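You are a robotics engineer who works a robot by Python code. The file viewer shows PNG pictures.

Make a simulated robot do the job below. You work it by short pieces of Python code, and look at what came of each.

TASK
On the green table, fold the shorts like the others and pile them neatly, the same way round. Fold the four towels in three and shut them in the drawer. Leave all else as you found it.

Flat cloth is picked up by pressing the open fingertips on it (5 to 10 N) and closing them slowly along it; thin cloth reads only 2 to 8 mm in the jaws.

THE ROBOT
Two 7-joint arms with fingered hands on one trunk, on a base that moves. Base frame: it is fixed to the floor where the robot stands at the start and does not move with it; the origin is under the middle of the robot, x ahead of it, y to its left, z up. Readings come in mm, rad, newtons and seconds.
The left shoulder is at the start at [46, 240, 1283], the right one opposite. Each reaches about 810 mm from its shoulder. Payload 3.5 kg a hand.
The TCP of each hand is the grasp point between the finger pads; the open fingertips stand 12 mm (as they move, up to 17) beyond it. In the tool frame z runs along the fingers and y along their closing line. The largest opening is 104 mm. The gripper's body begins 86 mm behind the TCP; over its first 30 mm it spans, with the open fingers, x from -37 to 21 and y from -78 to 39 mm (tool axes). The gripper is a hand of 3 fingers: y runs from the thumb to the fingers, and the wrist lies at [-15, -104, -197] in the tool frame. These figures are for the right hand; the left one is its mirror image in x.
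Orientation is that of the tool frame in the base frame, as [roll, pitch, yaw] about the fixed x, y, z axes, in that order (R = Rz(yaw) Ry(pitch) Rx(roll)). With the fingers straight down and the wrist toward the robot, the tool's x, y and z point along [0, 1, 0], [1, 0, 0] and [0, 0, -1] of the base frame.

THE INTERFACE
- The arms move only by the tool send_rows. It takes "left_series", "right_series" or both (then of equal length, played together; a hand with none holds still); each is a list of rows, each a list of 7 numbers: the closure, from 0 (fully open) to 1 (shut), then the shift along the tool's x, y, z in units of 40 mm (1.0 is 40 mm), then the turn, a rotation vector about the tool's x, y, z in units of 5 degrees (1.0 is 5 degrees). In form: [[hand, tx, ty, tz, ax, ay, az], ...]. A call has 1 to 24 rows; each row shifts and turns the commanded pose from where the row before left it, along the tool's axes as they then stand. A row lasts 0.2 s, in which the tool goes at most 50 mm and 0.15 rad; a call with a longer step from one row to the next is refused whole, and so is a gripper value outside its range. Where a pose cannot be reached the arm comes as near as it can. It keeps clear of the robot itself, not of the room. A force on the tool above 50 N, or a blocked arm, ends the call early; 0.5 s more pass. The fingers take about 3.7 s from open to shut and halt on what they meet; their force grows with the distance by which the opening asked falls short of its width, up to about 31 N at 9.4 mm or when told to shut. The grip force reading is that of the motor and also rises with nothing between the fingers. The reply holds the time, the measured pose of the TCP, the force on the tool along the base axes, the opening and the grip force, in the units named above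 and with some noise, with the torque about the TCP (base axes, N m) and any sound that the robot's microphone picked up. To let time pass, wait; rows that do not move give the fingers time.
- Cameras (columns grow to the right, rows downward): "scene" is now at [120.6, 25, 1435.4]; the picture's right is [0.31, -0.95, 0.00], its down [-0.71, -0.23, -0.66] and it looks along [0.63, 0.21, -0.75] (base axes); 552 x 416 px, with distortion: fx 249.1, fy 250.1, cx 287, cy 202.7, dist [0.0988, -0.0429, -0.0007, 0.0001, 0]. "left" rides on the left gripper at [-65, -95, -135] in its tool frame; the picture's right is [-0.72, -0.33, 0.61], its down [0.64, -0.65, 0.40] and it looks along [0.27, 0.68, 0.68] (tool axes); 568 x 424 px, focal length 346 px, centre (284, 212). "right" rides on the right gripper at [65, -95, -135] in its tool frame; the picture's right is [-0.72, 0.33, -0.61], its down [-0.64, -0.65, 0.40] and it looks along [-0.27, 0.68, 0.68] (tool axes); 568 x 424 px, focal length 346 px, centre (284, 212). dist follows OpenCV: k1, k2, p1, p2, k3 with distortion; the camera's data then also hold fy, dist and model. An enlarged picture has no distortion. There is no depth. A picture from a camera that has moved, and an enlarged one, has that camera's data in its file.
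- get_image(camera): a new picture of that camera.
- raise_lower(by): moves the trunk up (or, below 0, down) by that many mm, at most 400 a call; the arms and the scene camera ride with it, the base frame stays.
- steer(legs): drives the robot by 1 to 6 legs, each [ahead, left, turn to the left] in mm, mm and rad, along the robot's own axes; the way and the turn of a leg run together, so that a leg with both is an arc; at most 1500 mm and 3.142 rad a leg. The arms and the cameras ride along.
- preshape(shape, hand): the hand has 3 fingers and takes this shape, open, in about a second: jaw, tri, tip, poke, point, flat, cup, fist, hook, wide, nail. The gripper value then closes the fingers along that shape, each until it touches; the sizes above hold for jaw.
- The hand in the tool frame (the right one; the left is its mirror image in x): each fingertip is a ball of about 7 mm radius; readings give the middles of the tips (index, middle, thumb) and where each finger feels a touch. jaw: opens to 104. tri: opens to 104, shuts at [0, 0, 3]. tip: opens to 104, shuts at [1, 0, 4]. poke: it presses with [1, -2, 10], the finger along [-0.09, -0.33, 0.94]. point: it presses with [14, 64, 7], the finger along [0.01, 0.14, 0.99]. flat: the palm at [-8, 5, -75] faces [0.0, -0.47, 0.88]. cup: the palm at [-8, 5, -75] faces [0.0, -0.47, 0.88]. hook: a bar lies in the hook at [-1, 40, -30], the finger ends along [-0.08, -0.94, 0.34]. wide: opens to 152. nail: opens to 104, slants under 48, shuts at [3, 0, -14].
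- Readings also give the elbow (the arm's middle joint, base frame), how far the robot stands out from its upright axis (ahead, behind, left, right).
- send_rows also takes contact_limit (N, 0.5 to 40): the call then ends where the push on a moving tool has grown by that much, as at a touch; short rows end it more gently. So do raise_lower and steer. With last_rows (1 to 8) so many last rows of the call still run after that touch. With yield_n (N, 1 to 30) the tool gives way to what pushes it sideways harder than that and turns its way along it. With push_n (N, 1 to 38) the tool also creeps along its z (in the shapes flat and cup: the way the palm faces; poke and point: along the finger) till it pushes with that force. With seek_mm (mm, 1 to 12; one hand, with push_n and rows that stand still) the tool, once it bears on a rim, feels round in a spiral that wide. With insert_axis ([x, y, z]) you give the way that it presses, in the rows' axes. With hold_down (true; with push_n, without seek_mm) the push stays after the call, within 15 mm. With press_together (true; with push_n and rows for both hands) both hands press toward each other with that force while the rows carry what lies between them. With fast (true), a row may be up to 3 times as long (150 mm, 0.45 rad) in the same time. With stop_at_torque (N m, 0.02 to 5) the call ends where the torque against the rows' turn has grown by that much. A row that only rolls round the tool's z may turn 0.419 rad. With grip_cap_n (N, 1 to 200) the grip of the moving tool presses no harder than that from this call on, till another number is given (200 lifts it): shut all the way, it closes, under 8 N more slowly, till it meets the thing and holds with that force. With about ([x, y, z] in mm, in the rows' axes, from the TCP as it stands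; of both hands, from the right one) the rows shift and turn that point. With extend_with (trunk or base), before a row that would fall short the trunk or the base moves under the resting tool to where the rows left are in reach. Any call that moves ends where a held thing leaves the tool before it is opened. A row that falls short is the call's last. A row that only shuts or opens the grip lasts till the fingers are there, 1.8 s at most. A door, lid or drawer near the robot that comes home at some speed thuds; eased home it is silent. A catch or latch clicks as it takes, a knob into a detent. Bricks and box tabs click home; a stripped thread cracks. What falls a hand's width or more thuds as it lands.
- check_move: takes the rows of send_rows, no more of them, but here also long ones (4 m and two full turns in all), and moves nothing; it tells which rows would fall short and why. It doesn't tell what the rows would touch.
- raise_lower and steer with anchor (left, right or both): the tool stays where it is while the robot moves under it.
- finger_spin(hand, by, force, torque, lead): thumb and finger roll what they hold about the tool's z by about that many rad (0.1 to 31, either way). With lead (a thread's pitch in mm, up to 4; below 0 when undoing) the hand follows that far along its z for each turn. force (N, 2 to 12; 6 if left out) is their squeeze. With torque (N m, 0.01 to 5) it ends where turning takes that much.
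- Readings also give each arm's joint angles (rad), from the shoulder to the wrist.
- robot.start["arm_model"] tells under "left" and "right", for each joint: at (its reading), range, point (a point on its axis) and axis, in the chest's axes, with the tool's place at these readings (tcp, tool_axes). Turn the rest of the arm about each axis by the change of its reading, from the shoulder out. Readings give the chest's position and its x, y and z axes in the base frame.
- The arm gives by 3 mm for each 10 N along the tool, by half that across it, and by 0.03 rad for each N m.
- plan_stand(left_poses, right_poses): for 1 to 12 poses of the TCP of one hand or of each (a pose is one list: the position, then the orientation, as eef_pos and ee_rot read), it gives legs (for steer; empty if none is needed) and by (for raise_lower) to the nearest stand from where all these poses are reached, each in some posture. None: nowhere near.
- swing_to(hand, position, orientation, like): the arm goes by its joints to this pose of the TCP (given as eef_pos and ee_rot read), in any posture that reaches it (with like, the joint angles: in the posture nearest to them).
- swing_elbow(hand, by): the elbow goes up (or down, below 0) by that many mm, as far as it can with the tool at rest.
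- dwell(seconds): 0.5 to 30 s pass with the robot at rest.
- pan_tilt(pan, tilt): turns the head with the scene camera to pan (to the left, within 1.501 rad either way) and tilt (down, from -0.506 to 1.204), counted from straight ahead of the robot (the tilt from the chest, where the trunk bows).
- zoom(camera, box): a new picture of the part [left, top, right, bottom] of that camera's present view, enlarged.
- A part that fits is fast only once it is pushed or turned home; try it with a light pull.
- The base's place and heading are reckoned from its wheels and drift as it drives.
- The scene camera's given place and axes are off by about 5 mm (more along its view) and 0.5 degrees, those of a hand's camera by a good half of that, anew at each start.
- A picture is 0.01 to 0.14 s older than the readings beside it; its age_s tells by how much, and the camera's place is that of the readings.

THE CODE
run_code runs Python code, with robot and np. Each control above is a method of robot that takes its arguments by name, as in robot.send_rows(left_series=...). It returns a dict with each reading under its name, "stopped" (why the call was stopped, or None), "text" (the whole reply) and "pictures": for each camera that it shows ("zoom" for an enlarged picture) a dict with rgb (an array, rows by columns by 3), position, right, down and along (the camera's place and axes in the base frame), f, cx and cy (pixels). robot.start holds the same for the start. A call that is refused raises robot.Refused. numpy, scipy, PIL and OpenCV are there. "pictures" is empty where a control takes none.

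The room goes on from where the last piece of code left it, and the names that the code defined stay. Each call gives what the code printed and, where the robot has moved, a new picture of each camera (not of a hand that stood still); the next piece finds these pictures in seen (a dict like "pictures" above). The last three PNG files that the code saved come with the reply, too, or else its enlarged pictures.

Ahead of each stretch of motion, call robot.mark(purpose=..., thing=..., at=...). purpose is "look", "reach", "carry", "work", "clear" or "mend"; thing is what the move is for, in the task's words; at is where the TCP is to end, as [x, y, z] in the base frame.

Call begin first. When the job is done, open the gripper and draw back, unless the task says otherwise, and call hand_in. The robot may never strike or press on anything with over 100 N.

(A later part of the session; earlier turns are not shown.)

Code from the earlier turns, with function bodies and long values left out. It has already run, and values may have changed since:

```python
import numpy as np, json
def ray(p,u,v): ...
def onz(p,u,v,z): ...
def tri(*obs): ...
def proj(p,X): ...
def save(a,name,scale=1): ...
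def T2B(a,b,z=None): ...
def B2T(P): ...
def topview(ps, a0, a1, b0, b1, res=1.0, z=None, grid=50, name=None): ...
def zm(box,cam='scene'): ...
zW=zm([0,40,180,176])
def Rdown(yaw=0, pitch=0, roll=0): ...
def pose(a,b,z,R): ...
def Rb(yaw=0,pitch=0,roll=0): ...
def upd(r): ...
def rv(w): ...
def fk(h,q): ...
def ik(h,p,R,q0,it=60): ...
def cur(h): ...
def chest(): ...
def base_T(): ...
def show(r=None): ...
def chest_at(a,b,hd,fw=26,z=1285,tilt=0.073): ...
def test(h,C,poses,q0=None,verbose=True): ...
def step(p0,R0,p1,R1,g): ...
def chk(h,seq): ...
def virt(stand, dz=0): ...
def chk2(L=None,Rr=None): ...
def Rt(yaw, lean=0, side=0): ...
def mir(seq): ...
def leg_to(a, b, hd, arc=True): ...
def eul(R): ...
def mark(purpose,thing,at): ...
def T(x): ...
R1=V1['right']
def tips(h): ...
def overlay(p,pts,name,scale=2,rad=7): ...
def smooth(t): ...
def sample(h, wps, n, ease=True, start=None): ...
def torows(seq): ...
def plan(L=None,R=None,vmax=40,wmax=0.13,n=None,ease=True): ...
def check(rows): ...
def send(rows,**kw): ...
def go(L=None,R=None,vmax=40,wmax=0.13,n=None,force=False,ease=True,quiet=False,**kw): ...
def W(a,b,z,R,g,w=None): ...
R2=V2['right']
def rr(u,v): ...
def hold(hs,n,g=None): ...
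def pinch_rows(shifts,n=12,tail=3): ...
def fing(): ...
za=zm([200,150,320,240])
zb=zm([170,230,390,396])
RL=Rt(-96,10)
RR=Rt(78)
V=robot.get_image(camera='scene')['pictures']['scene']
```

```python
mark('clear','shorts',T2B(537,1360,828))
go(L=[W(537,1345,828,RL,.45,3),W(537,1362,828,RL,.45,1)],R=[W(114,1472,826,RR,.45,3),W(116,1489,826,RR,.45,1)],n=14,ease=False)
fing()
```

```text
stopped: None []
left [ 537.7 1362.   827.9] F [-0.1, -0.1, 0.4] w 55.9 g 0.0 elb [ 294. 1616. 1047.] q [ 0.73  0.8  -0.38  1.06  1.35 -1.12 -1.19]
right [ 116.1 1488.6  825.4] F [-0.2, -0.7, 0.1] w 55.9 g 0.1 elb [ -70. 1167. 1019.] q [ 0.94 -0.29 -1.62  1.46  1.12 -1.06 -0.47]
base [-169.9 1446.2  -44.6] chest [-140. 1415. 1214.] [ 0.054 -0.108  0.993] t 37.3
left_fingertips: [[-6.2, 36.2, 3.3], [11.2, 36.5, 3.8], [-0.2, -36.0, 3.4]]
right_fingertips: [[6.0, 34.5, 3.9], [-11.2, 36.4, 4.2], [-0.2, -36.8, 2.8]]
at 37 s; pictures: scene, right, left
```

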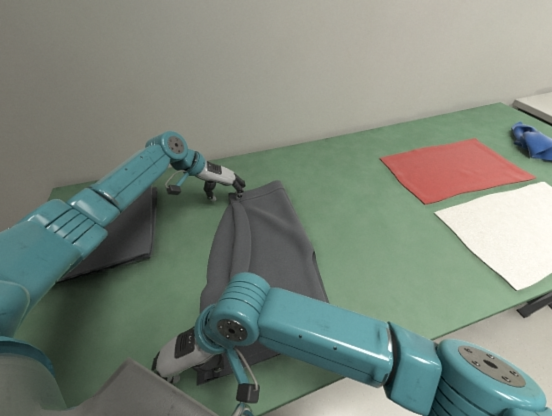

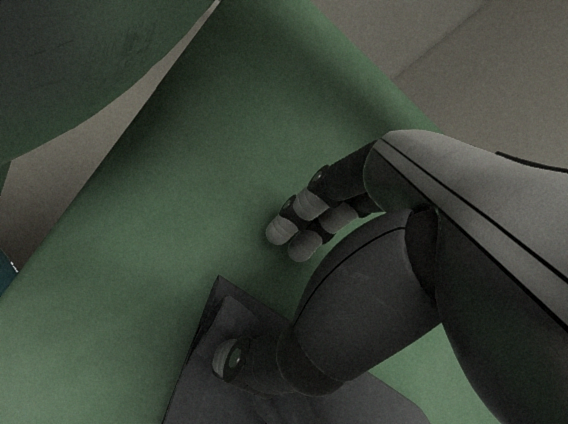

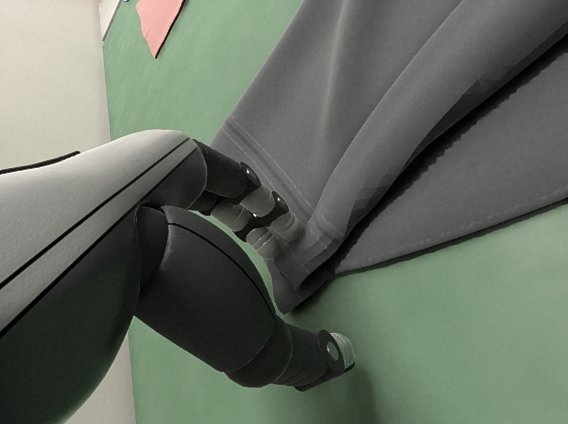

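```python
mark('work','shorts',T2B(530,1398,826))
go(L=[W(534,1380,827,RL,.45),W(528,1398,826,RL,.45)],R=[W(118,1470,870,RR,.45),W(110,1250,960,Rt(60),.45)],vmax=35)
V=robot.get_image(camera='scene')['pictures']['scene']
topview([V],0,750,1000,1800,res=.8,grid=50,name='a.png');
```

```text
stopped: None []
left [ 527.6 1397.4  825.5] F [-0.2, 0.0, 0.3] w 55.9 g 0.1 elb [ 286. 1651. 1047.] q [ 0.6   0.88 -0.32  1.16  1.41 -1.12 -1.2 ]
right [ 109.6 1250.4  960.8] F [0.3, 0.5, -0.1] w 55.9 g 0.1 elb [-150.  984. 1111.] q [ 1.32  0.34 -1.36  1.94  1.46 -1.14 -0.32]
base [-169.9 1446.2  -44.6] chest [-140. 1415. 1214.] [ 0.054 -0.109  0.993] t 40.6
at 41 s; pictures: scene, right, left, a.png
```

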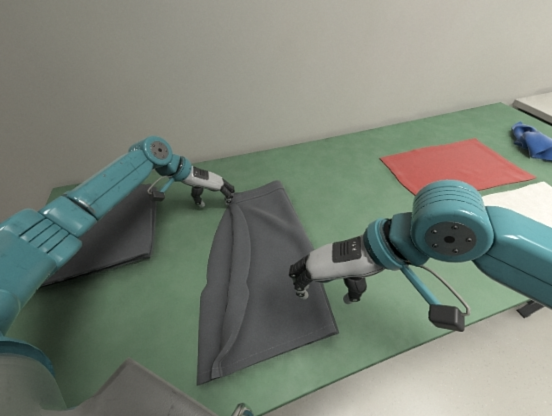

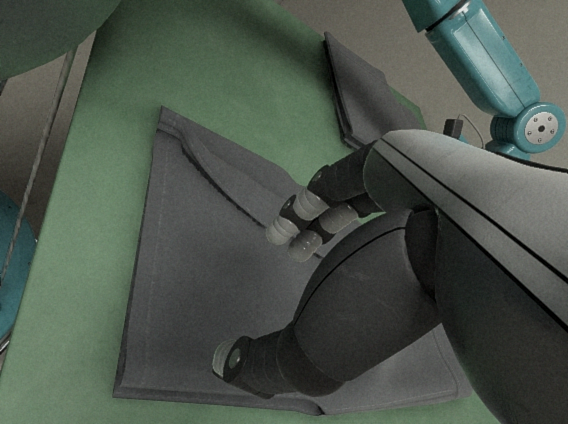

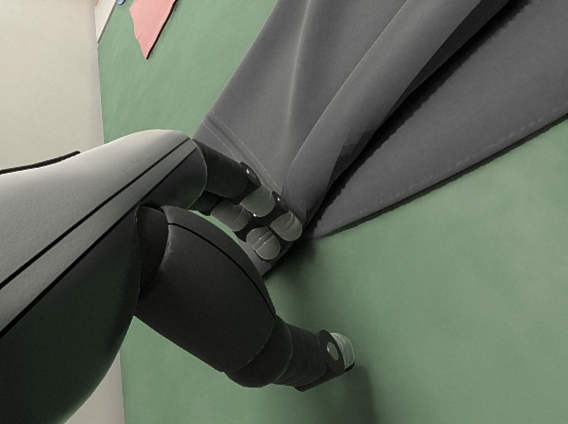

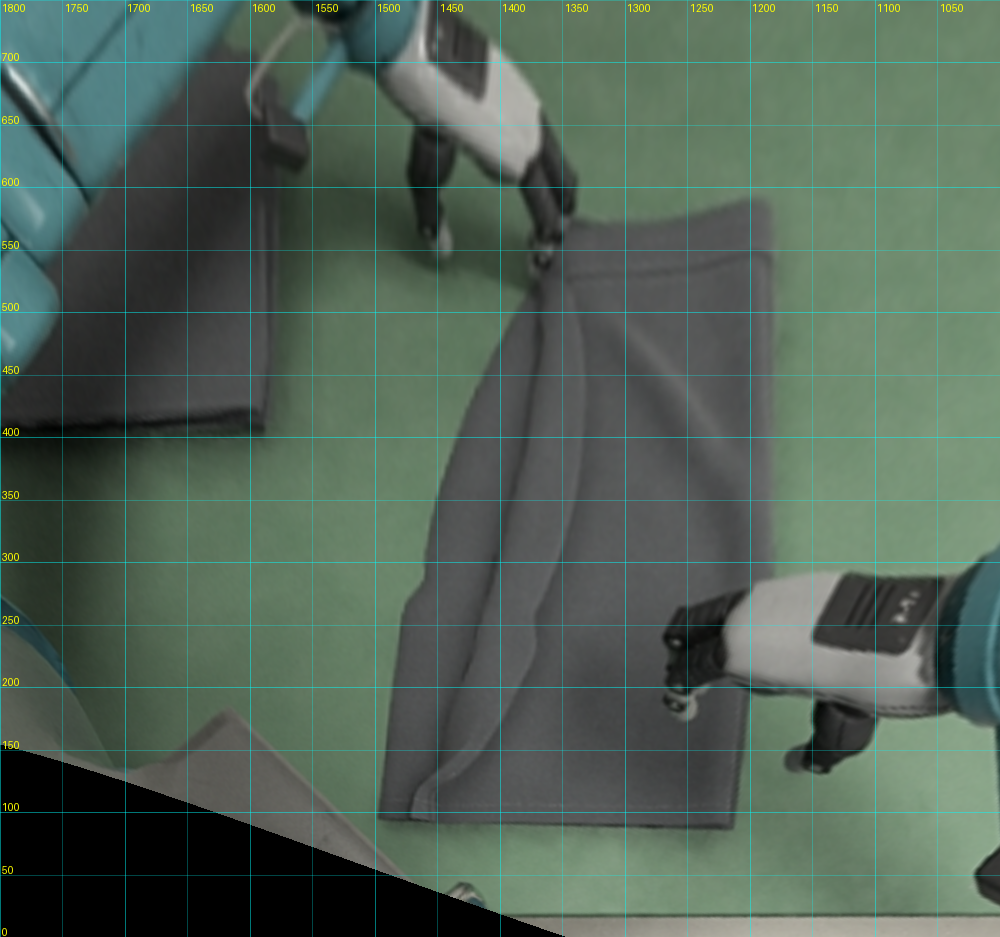

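```python
def WF(a,b,zbot,R,g,h='left',which='f',w=None):
    # pose that puts the underside of the finger pair (f) or the thumb (t) at a,b,zbot
    half=8+52*(1-g);sx=1 if h=='left' else -1
    off=np.array([2.5*sx,half,4]) if which=='f' else np.array([0,-half,3.])
    p=T2B(a,b,zbot+9.5)-R@off
    return (p,R,g) if w is None else (p,R,g,w)
RS=Rt(-100,0,-8)
mark('work','shorts',T2B(330,1350,830))
go(L=[W(510,1405,865,RL,.4),WF(360,1305,850,RS,.3),WF(335,1312,808,RS,.3)],vmax=30)
```

```text
stopped: None []
left [ 341.1 1354.5  819. ] F [-0.9, -0.4, 8.9] w 72.2 g 0.1 elb [ 234. 1723. 1029.] q [ 0.13  0.94 -0.25  1.82  1.42 -0.91 -0.82]
right [ 109.1 1250.5  960.9] F [0.0, 0.5, -0.4] w 55.9 g 0.0 elb [-151.  984. 1111.] q [ 1.32  0.34 -1.36  1.94  1.46 -1.14 -0.32]
base [-169.9 1446.2  -44.6] chest [-140. 1415. 1214.] [ 0.053 -0.108  0.993] t 43.7
at 44 s; pictures: scene, left
```

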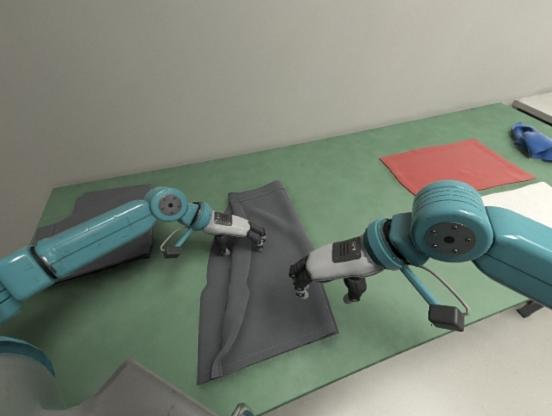

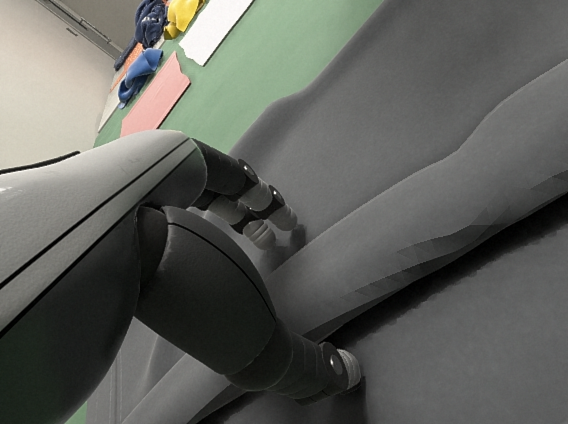

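```python
RS=Rt(-100,0,12)
mark('mend','shorts',T2B(340,1365,832))
w=WF(335,1315,812,RS,.3)
go(L=[w],n=5)
print([B2T(t).round(1) for t in tips('left')])
```

```text
stopped: None []
left [ 339.4 1358.2  831. ] F [-0.8, 0.6, -0.3] w 73.3 g 0.1 elb [ 267. 1674. 1035.] q [ 0.45  0.91 -0.47  1.82  1.2  -1.29 -0.49]
right [ 109.7 1250.4  960.6] F [-0.3, 0.1, -0.4] w 55.9 g 0.0 elb [-150.  984. 1111.] q [ 1.32  0.34 -1.36  1.94  1.46 -1.14 -0.32]
base [-169.9 1446.2  -44.6] chest [-140. 1415. 1214.] [ 0.054 -0.108  0.993] t 45.2
[array([ 324.6, 1318.3,  817.6]), array([ 342.9, 1315.8,  817.2]), array([ 346.9, 1401.8,  836.7])]
at 45 s; pictures: scene, left
```

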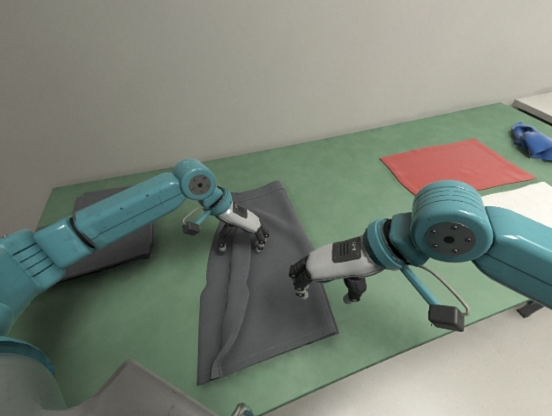

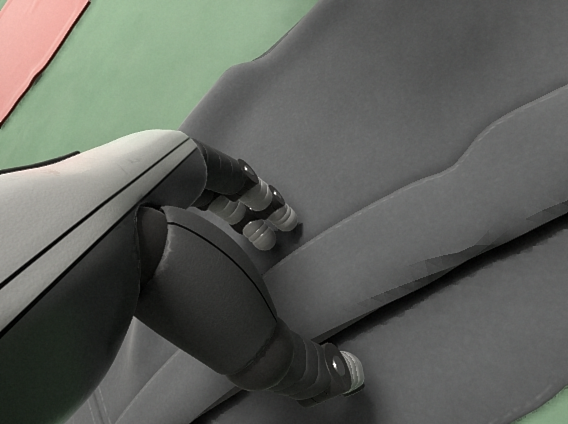

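```python
p,R=cur('left');t=B2T(p)
mark('work','shorts',T2B(t[0]+22,t[1]+135,t[2]+8))
go(L=[W(t[0]+8,t[1]+50,t[2],R,.3),W(t[0]+16,t[1]+100,t[2]+3,R,.3),W(t[0]+22,t[1]+135,t[2]+8,R,.3)],vmax=16)
V=robot.get_image(camera='scene')['pictures']['scene']
topview([V],0,750,1000,1800,res=.8,grid=50,name='a.png');
```

```text
stopped: None []
left [ 361.6 1493.3  838. ] F [-0.9, -0.1, 0.0] w 73.3 g 0.0 elb [ 257. 1776. 1143.] q [-0.2   1.37 -0.07  1.89  1.61 -0.95 -0.77]
right [ 109.5 1250.5  960.5] F [-0.1, 0.2, -0.3] w 55.9 g 0.1 elb [-151.  984. 1111.] q [ 1.32  0.34 -1.36  1.94  1.46 -1.14 -0.32]
base [-169.9 1446.2  -44.6] chest [-140. 1415. 1214.] [ 0.054 -0.108  0.993] t 47.8
at 48 s; pictures: scene, left, a.png
```

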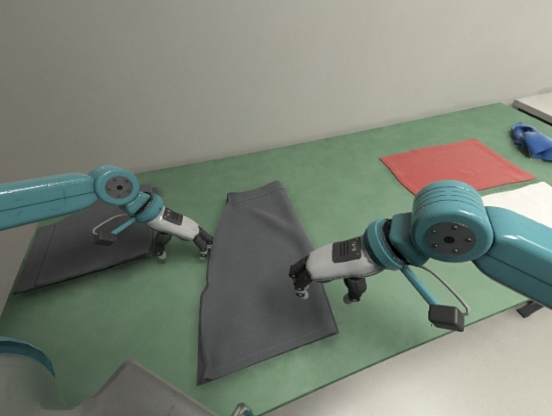

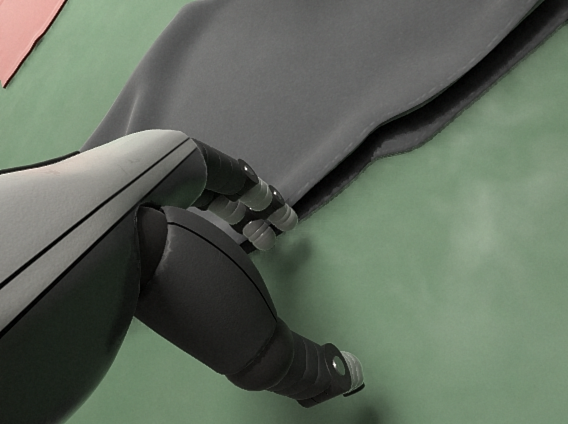

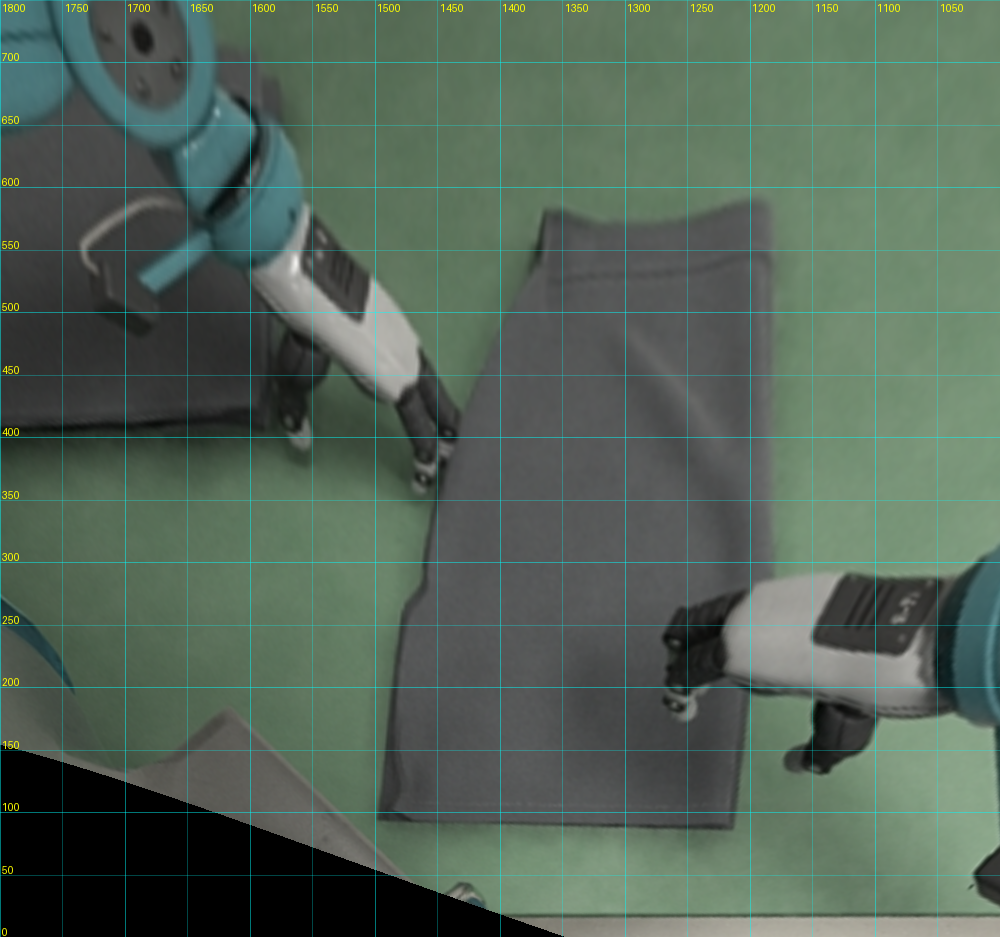

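```python
for S2 in ((-235,1350,0),(-215,1350,0)):
    v=virt(S2)
    path=[(130,900,0),(118,813,0),(142,813,0),(300,990,10),(460,835,20),(550,835,25)]
    L=[v(300,1500,920,Rt(-40))]+[v(a,1468,z,Rt(0,l)) for a,z,l in path];Rr=[v(130,1240,930,Rt(40))]+[v(a,1240,z,Rt(0,l)) for a,z,l in path]
    print(S2,chk2(L,Rr)[:500])
```

```text
(-235, 1350, 0) left hand would fall short: row 7 (row 7: the arm is stretched; short by 24.0 mm and 0.017 rad; the last pose is in reach with the trunk moved by -100.0 mm; with extend_with the robot looks for a place from which the rows are in reach) | right hand would fall short: row 7 (row 7: the arm is stretched; short by 29.0 mm and 0.035 rad; the last pose is in reach with the trunk moved by -150.0 mm; with extend_with the robot looks for a place from which the rows are in reach)
(-215, 1350, 0) left hand would fall short: row 7 (row 7: the arm is stretched; short by 4.0 mm and 0.0 rad; the last pose is in reach with the trunk moved by -100.0 mm; with extend_with the robot looks for a place from which the rows are in reach) | right hand would fall short: row 2, 7 (row 2: joint 4 at its end (1 is at the shoulder); short by 28.0 mm and 0.681 rad; the last pose is in reach with the trunk moved by -100.0 mm; with extend_with the robot looks for a place from which the rows are in reach)
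at 48 s; pictures: scene
```

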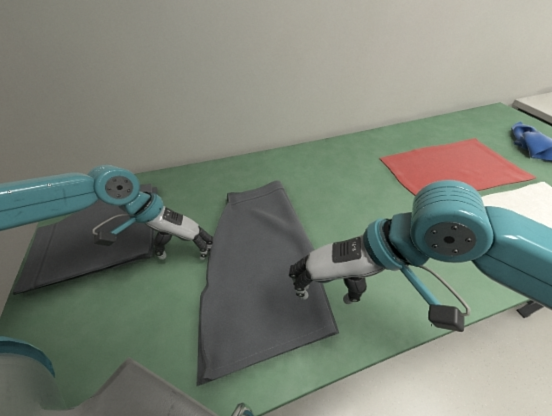

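```python
S2=(-250,1352,0);v=virt(S2)
pl,Rl=v(150,1475,895,Rt(-5));pr,Rr_=v(150,1232,895,Rt(5))
mark('reach','shorts',T2B(150,1475,895))
t=B2T(cur('left')[0])
go(L=[W(t[0]-25,t[1]-15,890,Rt(-90),.35),(pl,Rl,.52)],R=[(pr,Rr_,.52)])
show(robot.steer(legs=[leg_to(*S2)]))
robot.pan_tilt(pan=1.3,tilt=0.75)
VL=robot.get_image(camera='scene')['pictures']['scene'];save(VL['rgb'],'a.png',2)
show(robot.pan_tilt(pan=0.1,tilt=0.95))
V={k:robot.get_image(camera=k)['pictures'][k] for k in('scene','left','right')}
topview([V['scene']],0,750,1050,1950,res=.9,grid=50,name='b.png');
topview([VL],-900,900,1500,3200,res=2,grid=100,z=0,name='c.png');
```

```text
stopped: None []
left [ 201.4 1252.9  895.7] F [0.0, 0.6, 0.1] w 49.4 g 0.0 elb [ 195. 1577.  949.] q [ 0.42  0.43 -0.7   2.34  0.12 -1.77  0.76]
right [  31.  1079.   895.7] F [-0.4, -0.1, 0.4] w 50.2 g 0.1 elb [-284.  974. 1052.] q [ 0.96  0.7  -1.29  2.33  0.37 -1.64  1.31]
base [-169.9 1446.2  -44.6] chest [-140. 1415. 1215.] [ 0.053 -0.108  0.993] t 51.8
stopped: None []
left [ 148.7 1473.5  895.5] F [-0.3, -0.3, -0.2] w 49.4 g 0.0 elb [ -83. 1700.  949.] q [ 0.42  0.43 -0.7   2.35  0.12 -1.77  0.76]
right [ 148.5 1230.   895.7] F [-0.2, 0.1, -0.1] w 50.2 g 0.1 elb [  -3.  934. 1052.] q [ 0.96  0.7  -1.29  2.33  0.38 -1.64  1.31]
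base [-2.5210e+02  1.3514e+03 -5.0000e-01] chest [-209. 1351. 1215.] [ 0.114 -0.04   0.993] t 54.3
stopped: None []
left [ 148.6 1473.5  895.6] F [-0.3, 0.0, -0.1] w 49.4 g 0.0 elb [ -83. 1700.  950.] q [ 0.42  0.43 -0.7   2.35  0.12 -1.77  0.76]
right [ 148.5 1229.8  895.6] F [-0.2, 0.0, 0.2] w 50.2 g 0.0 elb [  -3.  934. 1052.] q [ 0.96  0.7  -1.29  2.33  0.38 -1.64  1.31]
base [-2.5220e+02  1.3513e+03 -5.0000e-01] chest [-209. 1351. 1215.] [ 0.114 -0.04   0.993] t 57.6
at 58 s; pictures: scene, right, left, a.png, b.png, c.png
```

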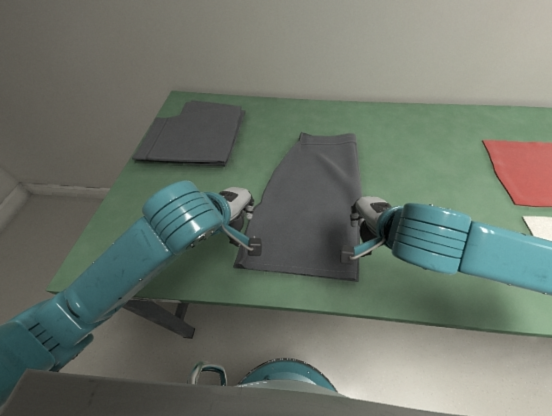

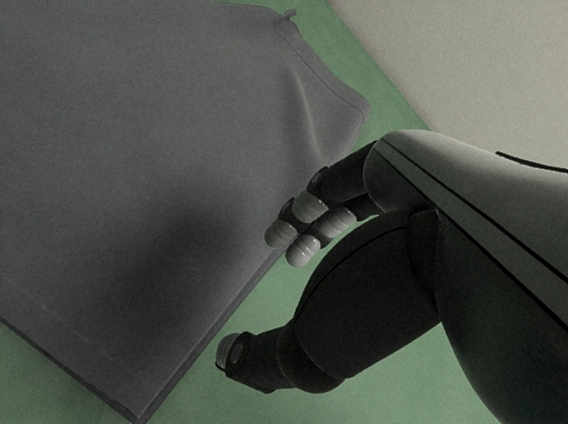

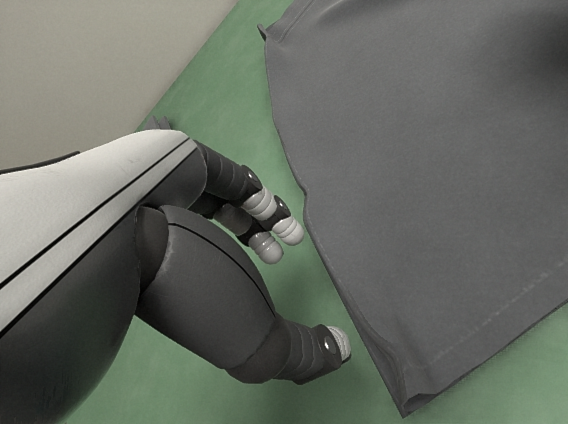

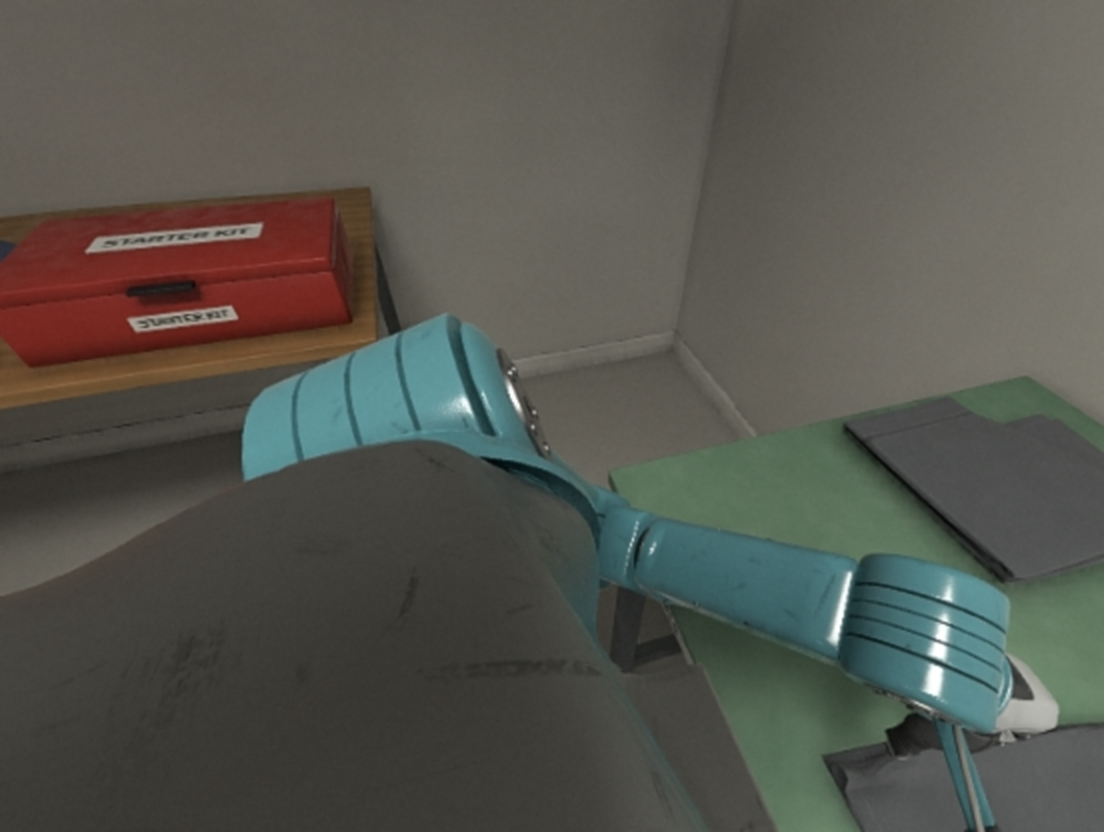

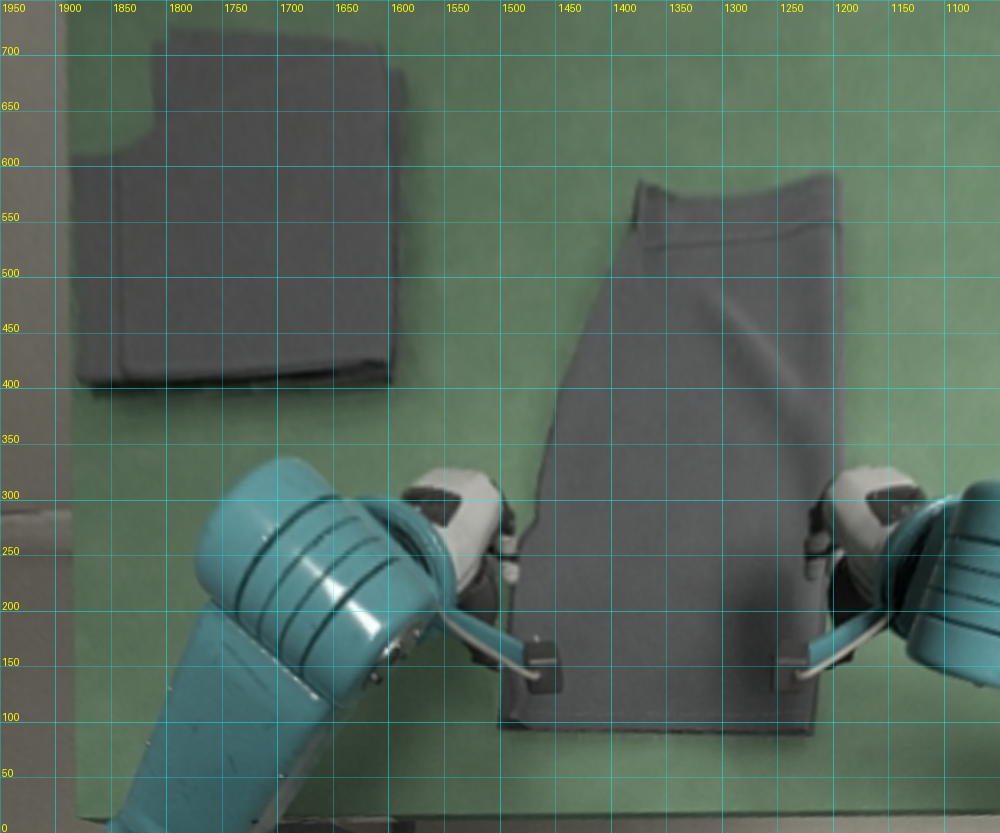

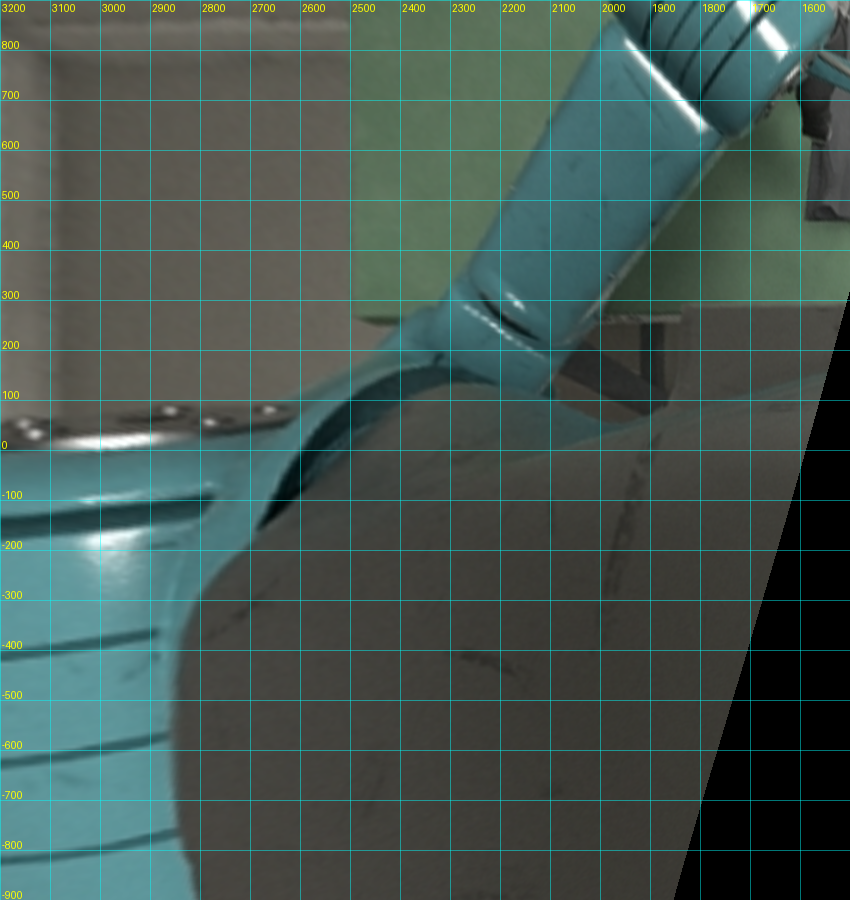

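```python
for z in (750,800,850,900,950):
    print(z,B2T(onz(VL,370/2,187/2,z)).round(),B2T(onz(VL,378/2,340/2,z)).round(),B2T(onz(VL,0,395/2,z)).round(),'box',B2T(onz(VL,352/2,321/2,z)).round())
print('feet',B2T(onz(zW,428/2,815/2,0)),B2T(onz(zW,205/2,628/2,0)),B2T(onz(zW,918/2,802/2,0)),B2T(onz(V['scene'],188,333,0)))
print('brown foot R1',B2T(onz(R1,514/2,203/2,0)),B2T(onz(R1,554/2,420/2,0)),B2T(onz(R2,281,115,0)))
print('hem L',B2T(onz(V['left'],403,417,802)),'hem R',B2T(onz(V['right'],140,426,802)),B2T(onz(V['right'],0,322,802)),B2T(onz(V['left'],567,305,802)))
zP2=zm([120,80,260,185]);save(zP2['rgb'],'a.png',2)
topview([zP2],330,750,1530,1950,res=.5,grid=50,z=826,name='b.png');
```

```text
750 [-331. 3259.  750.] [-318. 2380.  750.] [-948. 2380.  750.] box [-370. 2467.  750.]
800 [-318. 3112.  800.] [-305. 2303.  800.] [-884. 2303.  800.] box [-354. 2384.  800.]
850 [-304. 2965.  850.] [-293. 2227.  850.] [-821. 2227.  850.] box [-337. 2301.  850.]
900 [-291. 2819.  900.] [-280. 2151.  900.] [-758. 2151.  900.] box [-320. 2217.  900.]
950 [-277. 2672.  950.] [-268. 2075.  950.] [-695. 2075.  950.] box [-304. 2134.  950.]
feet [-366.90444892 2339.76689481    0.        ] [-374.12786523 3043.40034426    0.        ] [  41.54433194 1840.55967105    0.        ] [  55.85826821 1846.9418938     0.        ]
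brown foot R1 [-330.58830638 2316.93295911    0.        ] [  72.11848585 1827.24612724    0.        ] [-331.98373487 2314.09764889    0.        ]
hem L [  92.38124782 1495.52189692  802.        ] hem R [  82.0435586  1217.27222634  802.        ] [  82.88685121 1308.50882302  802.        ] [  87.36934949 1388.0724119   802.        ]
at 58 s; pictures: a.png, b.png
```

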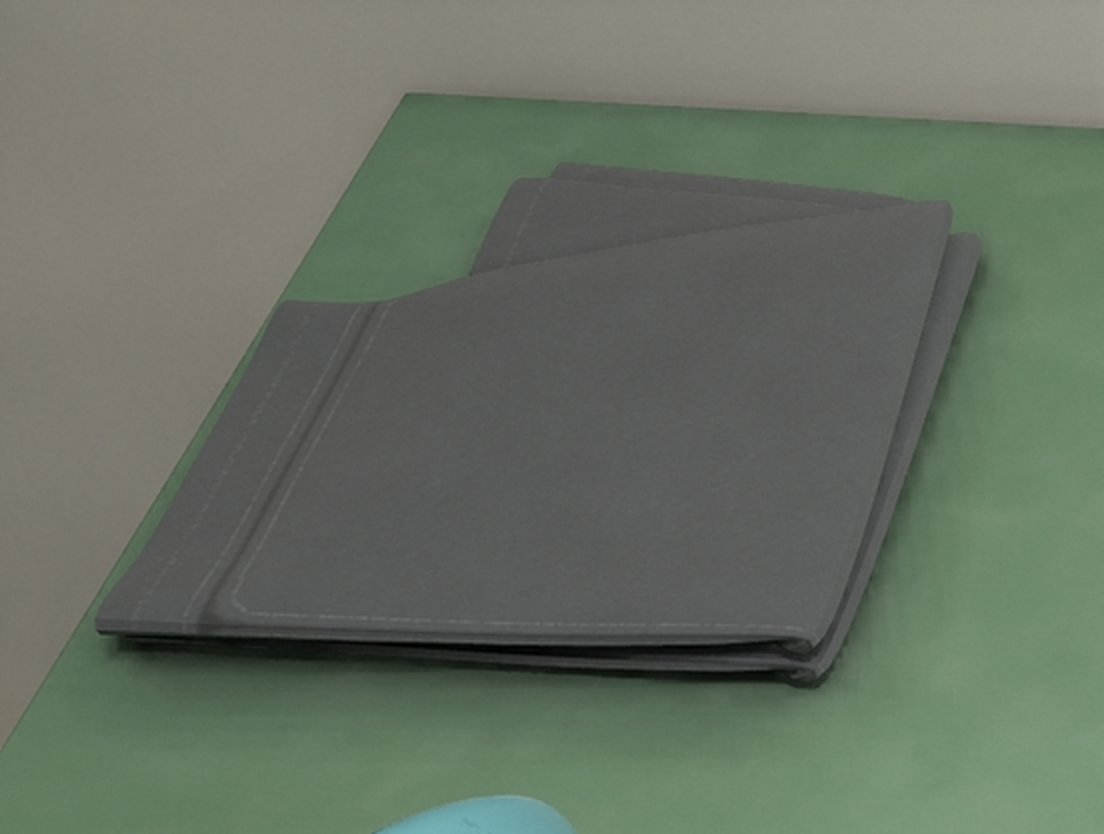

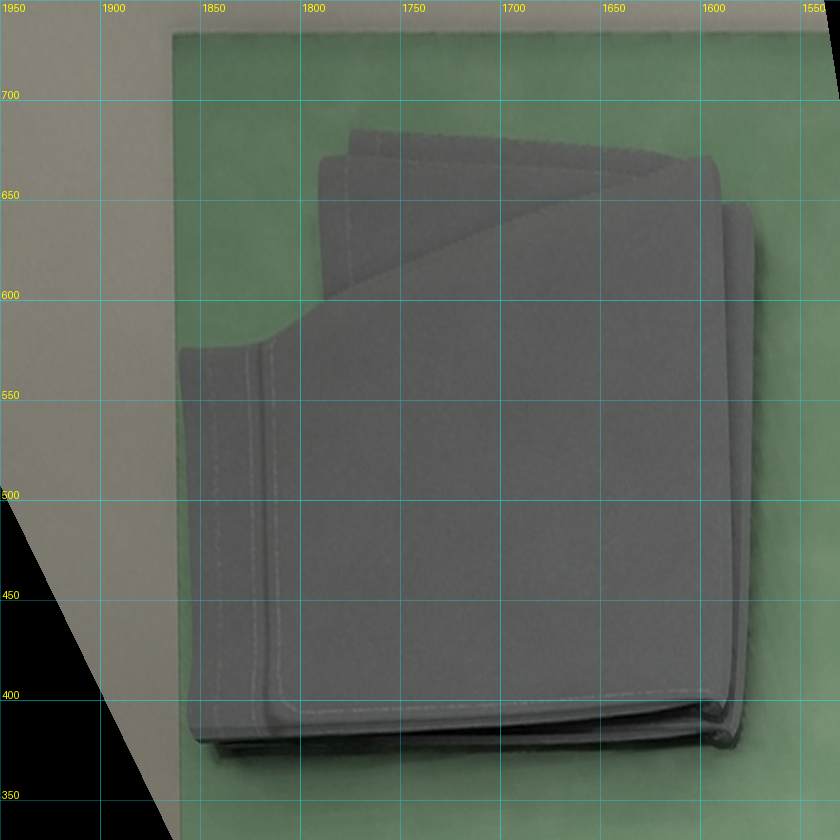

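```python
RL=Rt(-2,4);RR=Rt(-2,5)
mark('reach','shorts',T2B(116,1468,814))
go(L=[W(120,1468,850,RL,.52),W(116,1468,822,RL,.52)],R=[W(113,1243,850,RR,.52),W(109,1243,822,RR,.52)],vmax=25,quiet=True)
show(send(hold(('left','right'),6),push_n=7));fing()
save(robot.get_image(camera='left')['pictures']['left']['rgb'],'a.png');
mark('work','shorts',T2B(140,1468,814))
r=send(pinch_rows({'left':24,'right':24}),push_n=7);show(r);fing()
save(zm([200,170,400,350],'left')['rgb'],'b.png');save(zm([170,170,370,350],'right')['rgb'],'c.png')
```

```text
stopped: None ['left_touch: [-, -, [-4.1, -37.2, 12.4]]', 'right_touch: [-, -, [2.5, -37.0, 12.3]]']
left [ 116.  1468.1  814.4] F [-0.7, 0.3, 7.4] w 49.8 g 0.0 elb [-151. 1713.  938.] q [ 0.18  0.49 -0.84  2.26 -0.19 -1.48  0.91]
right [ 109.1 1243.8  815.1] F [-0.4, -0.4, 6.6] w 50.5 g 0.0 elb [ -37.  953. 1004.] q [ 0.75  0.64 -1.49  2.25 -0.04 -1.62  1.53]
base [-2.5220e+02  1.3513e+03 -5.0000e-01] chest [-210. 1351. 1215.] [ 0.113 -0.04   0.993] t 60.9
left_fingertips: [[-6.3, 32.2, 3.5], [11.0, 32.2, 3.5], [0.3, -33.4, 2.7]]
left_touch: [-, -, [-4.1, -37.2, 12.4]]
right_fingertips: [[5.6, 32.1, 4.2], [-11.3, 32.1, 2.7], [0.4, -32.7, 3.1]]
right_touch: [-, -, [2.5, -37.0, 12.3]]
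stopped: None []
left [ 140.  1466.3  813.4] F [-1.9, -1.7, 7.5] w 7.6 g 31.0 elb [-137. 1708.  938.] q [ 0.23  0.46 -0.81  2.2  -0.15 -1.45  0.89]
right [ 133.5 1242.9  813.9] F [-0.5, 1.5, 6.4] w 8.0 g 30.7 elb [ -32.  954. 1008.] q [ 0.77  0.63 -1.46  2.19 -0.01 -1.57  1.5 ]
base [-2.5220e+02  1.3512e+03 -5.0000e-01] chest [-210. 1351. 1215.] [ 0.112 -0.04   0.993] t 64.4
left_fingertips: [[-5.1, 9.6, 3.1], [10.7, 9.9, 2.3], [0.6, -3.9, 1.3]]
right_fingertips: [[6.6, 9.5, 2.9], [-11.5, 9.1, 2.5], [0.1, -8.0, 1.4]]
at 64 s; pictures: scene, right, left, a.png, b.png, c.png
```

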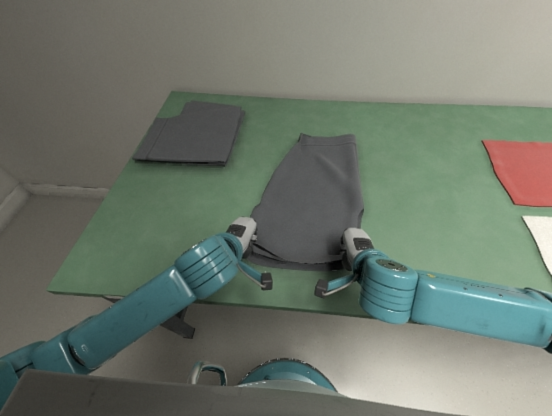

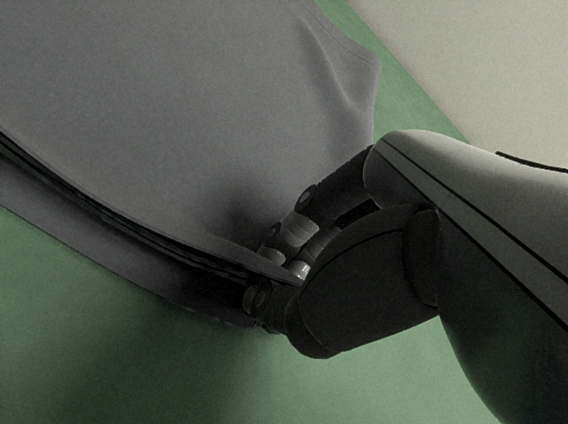

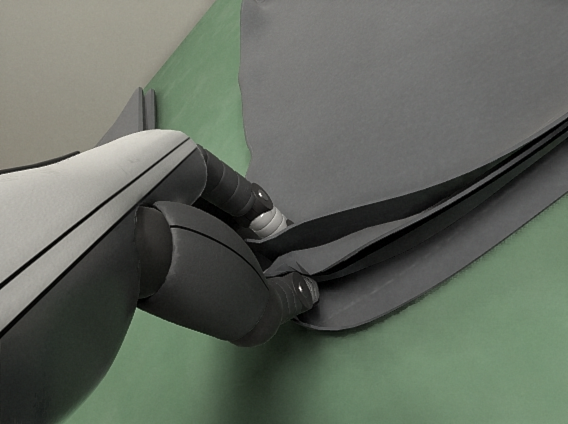

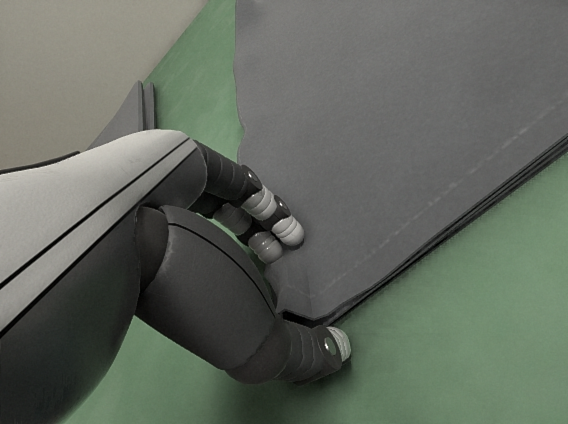

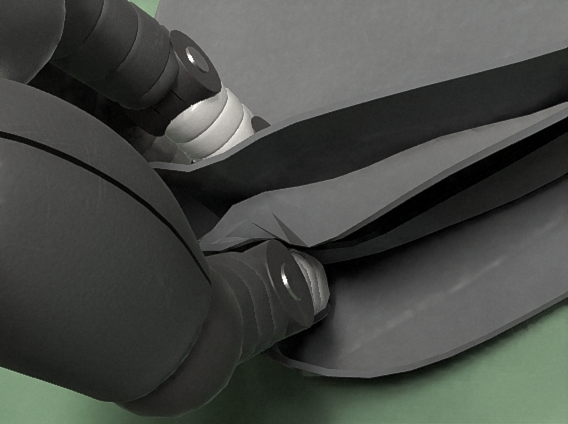

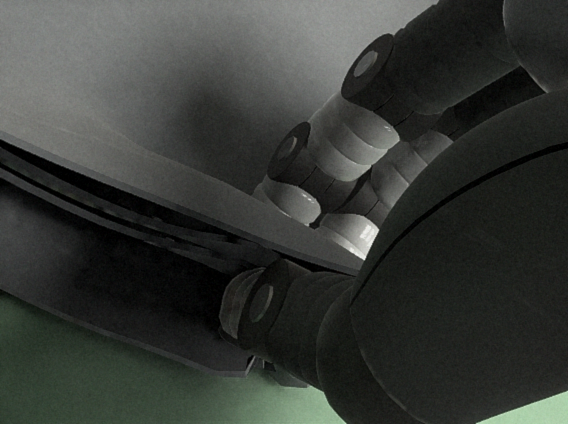

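```python
mark('work','shorts',T2B(452,1467,830))
def arc(b,pts,yaw=0): return [W(a,b,z+4,Rt(yaw,l),1) for a,z,l in pts]
pts=[(175,862,4),(290,945,6),(395,893,10),(450,830,12)]
go(L=arc(1467,pts),R=arc(1242,pts),vmax=25)
V=robot.get_image(camera='scene')['pictures']['scene']
topview([V],150,750,1100,1650,res=.6,grid=50,name='a.png');
```

```text
stopped: None []
left [ 450.2 1468.8  828.7] F [-0.9, -0.4, 0.5] w 4.2 g 30.6 elb [  52. 1590. 1026.] q [ 0.95  0.06 -0.65  0.87  0.04 -0.84  0.62]
right [ 449.7 1241.8  830.3] F [-0.8, 1.2, 1.1] w 6.5 g 30.7 elb [  74. 1088. 1065.] q [ 1.15  0.16 -1.21  0.84  0.32 -0.78  0.97]
base [-2.5220e+02  1.3513e+03 -5.0000e-01] chest [-209. 1351. 1214.] [ 0.114 -0.04   0.993] t 69.4
at 70 s; pictures: scene, right, left, a.png
```

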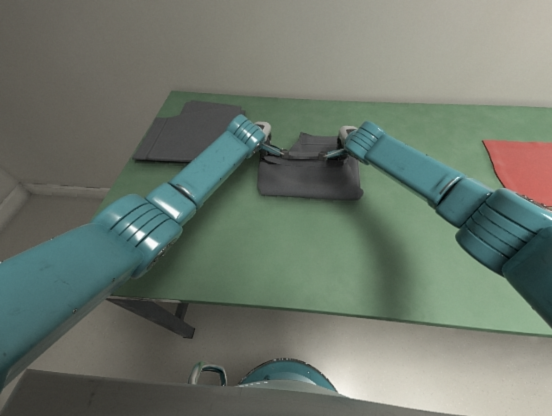

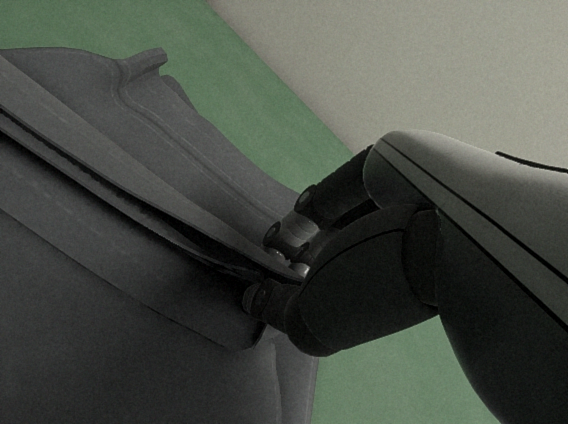

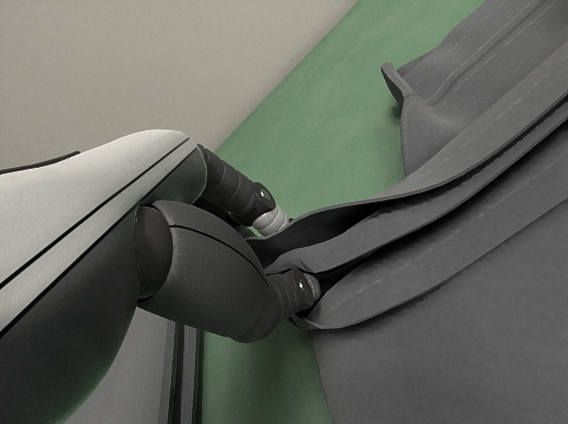

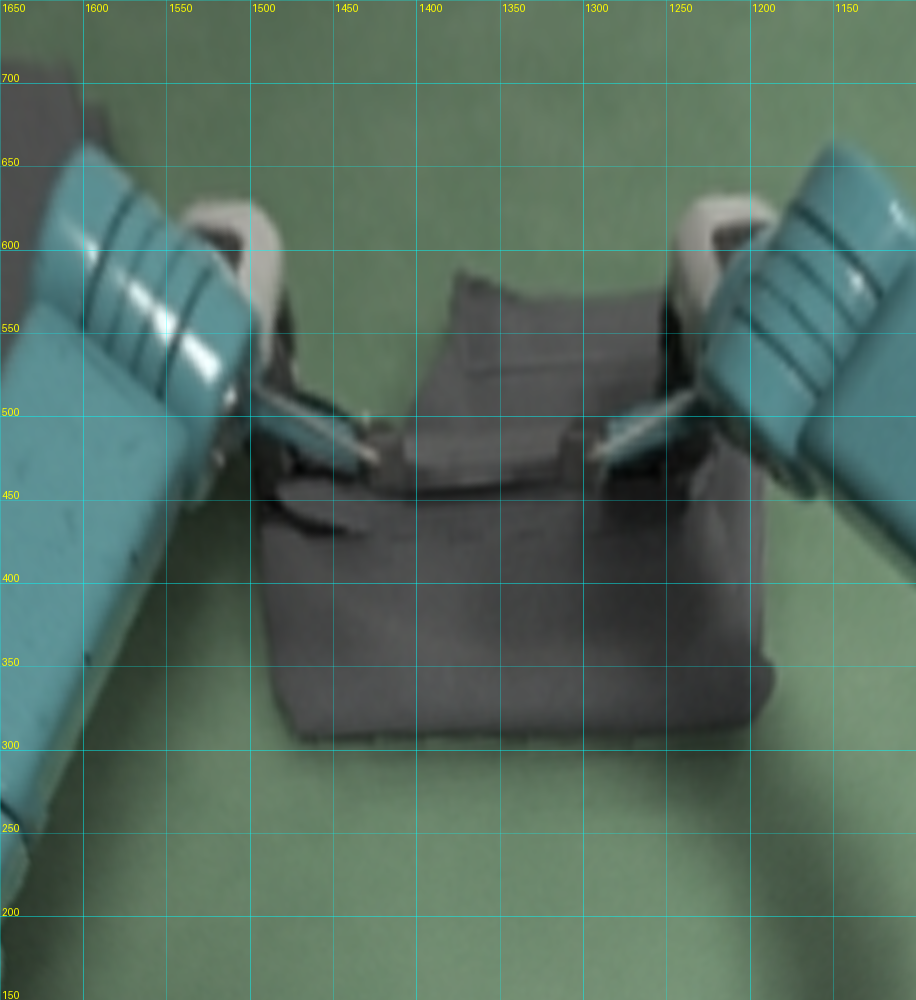

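```python
def Wt(h,a,b,zb,lean,g,yaw=0,w=None): return WF(a,b,zb,Rt(yaw,lean),g,h,'t',w)
L=[Wt('left',447,1468,814,16,.7,w=3),Wt('left',470,1468,812,24,.7,w=1.5),Wt('left',503,1466,816,32,.7,w=2)]
R=[Wt('right',447,1242,818,16,.7,w=3),Wt('right',470,1242,818,24,.7,w=1.5),Wt('right',503,1242,821,32,.7,w=2)]
print(check(plan(L,R,n=16)))
mark('work','shorts',L[-1][0])
go(L,R,n=16,ease=False)
```

```text
left hand would fall short: row 16 (row 16: the arm is stretched; short by 3.0 mm and 0.017 rad; the last pose is in reach with the trunk moved by -100.0 mm; with extend_with the robot looks for a place from which the rows are in reach) | right hand would fall short: row 15 (row 15: the arm is stretched; short by 7.0 mm and 0.017 rad; the last pose is in reach with the trunk moved by -100.0 mm; with extend_with the robot looks for a place from which the rows are in reach)
Traceback (most recent call last):
  File "code40", line 7, in <module>
    go(L,R,n=16,ease=False)
    ~~^^^^^^^^^^^^^^^^^^^^^
  File "code18", line 43, in go
    if 'every row is in reach' not in t and not force: raise RuntimeError(t)
                                                       ^^^^^^^^^^^^^^^^^^^^^
RuntimeError: left hand would fall short: row 16 (row 16: the arm is stretched; short by 7.0 mm and 0.017 rad; the last pose is in reach with the trunk moved by -100.0 mm; with extend_with the robot looks for a place from which the rows are in reach) | right hand would fall short: row 15, 16 (row 15: the arm is stretched; short by 4.0 mm and 0.017 rad; the last pose is in reach with the trunk moved by -100.0 mm; with extend_with the robot looks for a place from which the rows are in reach)
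at 70 s; pictures: scene
```

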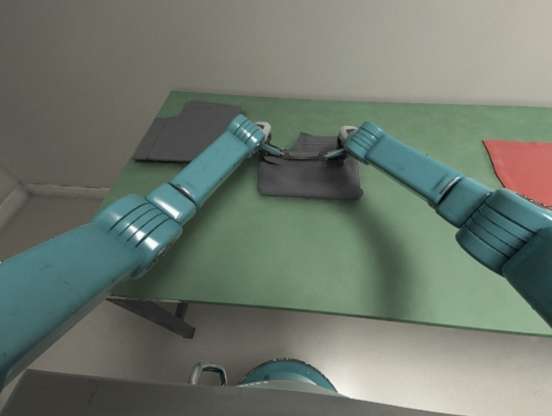

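```python
L=[Wt('left',447,1468,814,16,.7,w=3),Wt('left',470,1468,812,24,.7,w=1.5),Wt('left',497,1466,815,35,.7,w=2)]
R=[Wt('right',447,1242,818,16,.7,w=3),Wt('right',470,1242,818,24,.7,w=1.5),Wt('right',494,1240,820,35,.7,w=2)]
mark('work','shorts',L[-1][0])
go(L,R,n=16,ease=False,force=True)
save(robot.get_image(camera='left')['pictures']['left']['rgb'],'b.png');save(robot.get_image(camera='right')['pictures']['right']['rgb'],'c.png')
mark('clear','shorts',T2B(330,1470,900))
go(L=[W(505,1470,875,Rt(0,28),.6),W(330,1475,900,Rt(0,4),.52)],R=[W(503,1238,880,Rt(0,28),.6),W(330,1205,900,Rt(0,4),.52)])
V=robot.get_image(camera='scene')['pictures']['scene']
topview([V],150,750,1100,1650,res=.6,grid=50,z=810,name='a.png');
```

```text
stopped: None []
left [ 514.5 1465.6  840.5] F [0.6, 0.3, 0.7] w 31.2 g 0.0 elb [  70. 1547. 1058.] q [ 1.08 -0.08 -0.72  0.33 -1.06 -0.3   1.72]
right [ 512.1 1240.1  845.3] F [0.6, 1.7, -1.5] w 29.6 g 0.1 elb [  71. 1150. 1065.] q [ 1.14 -0.05 -1.19  0.35 -0.68 -0.38  1.82]
base [-2.5220e+02  1.3513e+03 -5.0000e-01] chest [-209. 1351. 1215.] [ 0.114 -0.04   0.993] t 73.2
stopped: None []
left [ 329.3 1475.7  899.6] F [0.0, -0.1, 0.4] w 48.6 g 0.1 elb [   7. 1656.  989.] q [ 0.76  0.28 -0.64  1.69  0.17 -1.46  0.66]
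right [ 329.9 1204.7  899.3] F [0.9, 0.4, -0.3] w 48.3 g 0.0 elb [  40.  970. 1073.] q [ 1.11  0.56 -1.18  1.69  0.48 -1.29  1.05]
base [-2.5220e+02  1.3513e+03 -5.0000e-01] chest [-209. 1351. 1214.] [ 0.114 -0.04   0.993] t 75.8
at 76 s; pictures: scene, right, left, b.png, c.png, a.png
```

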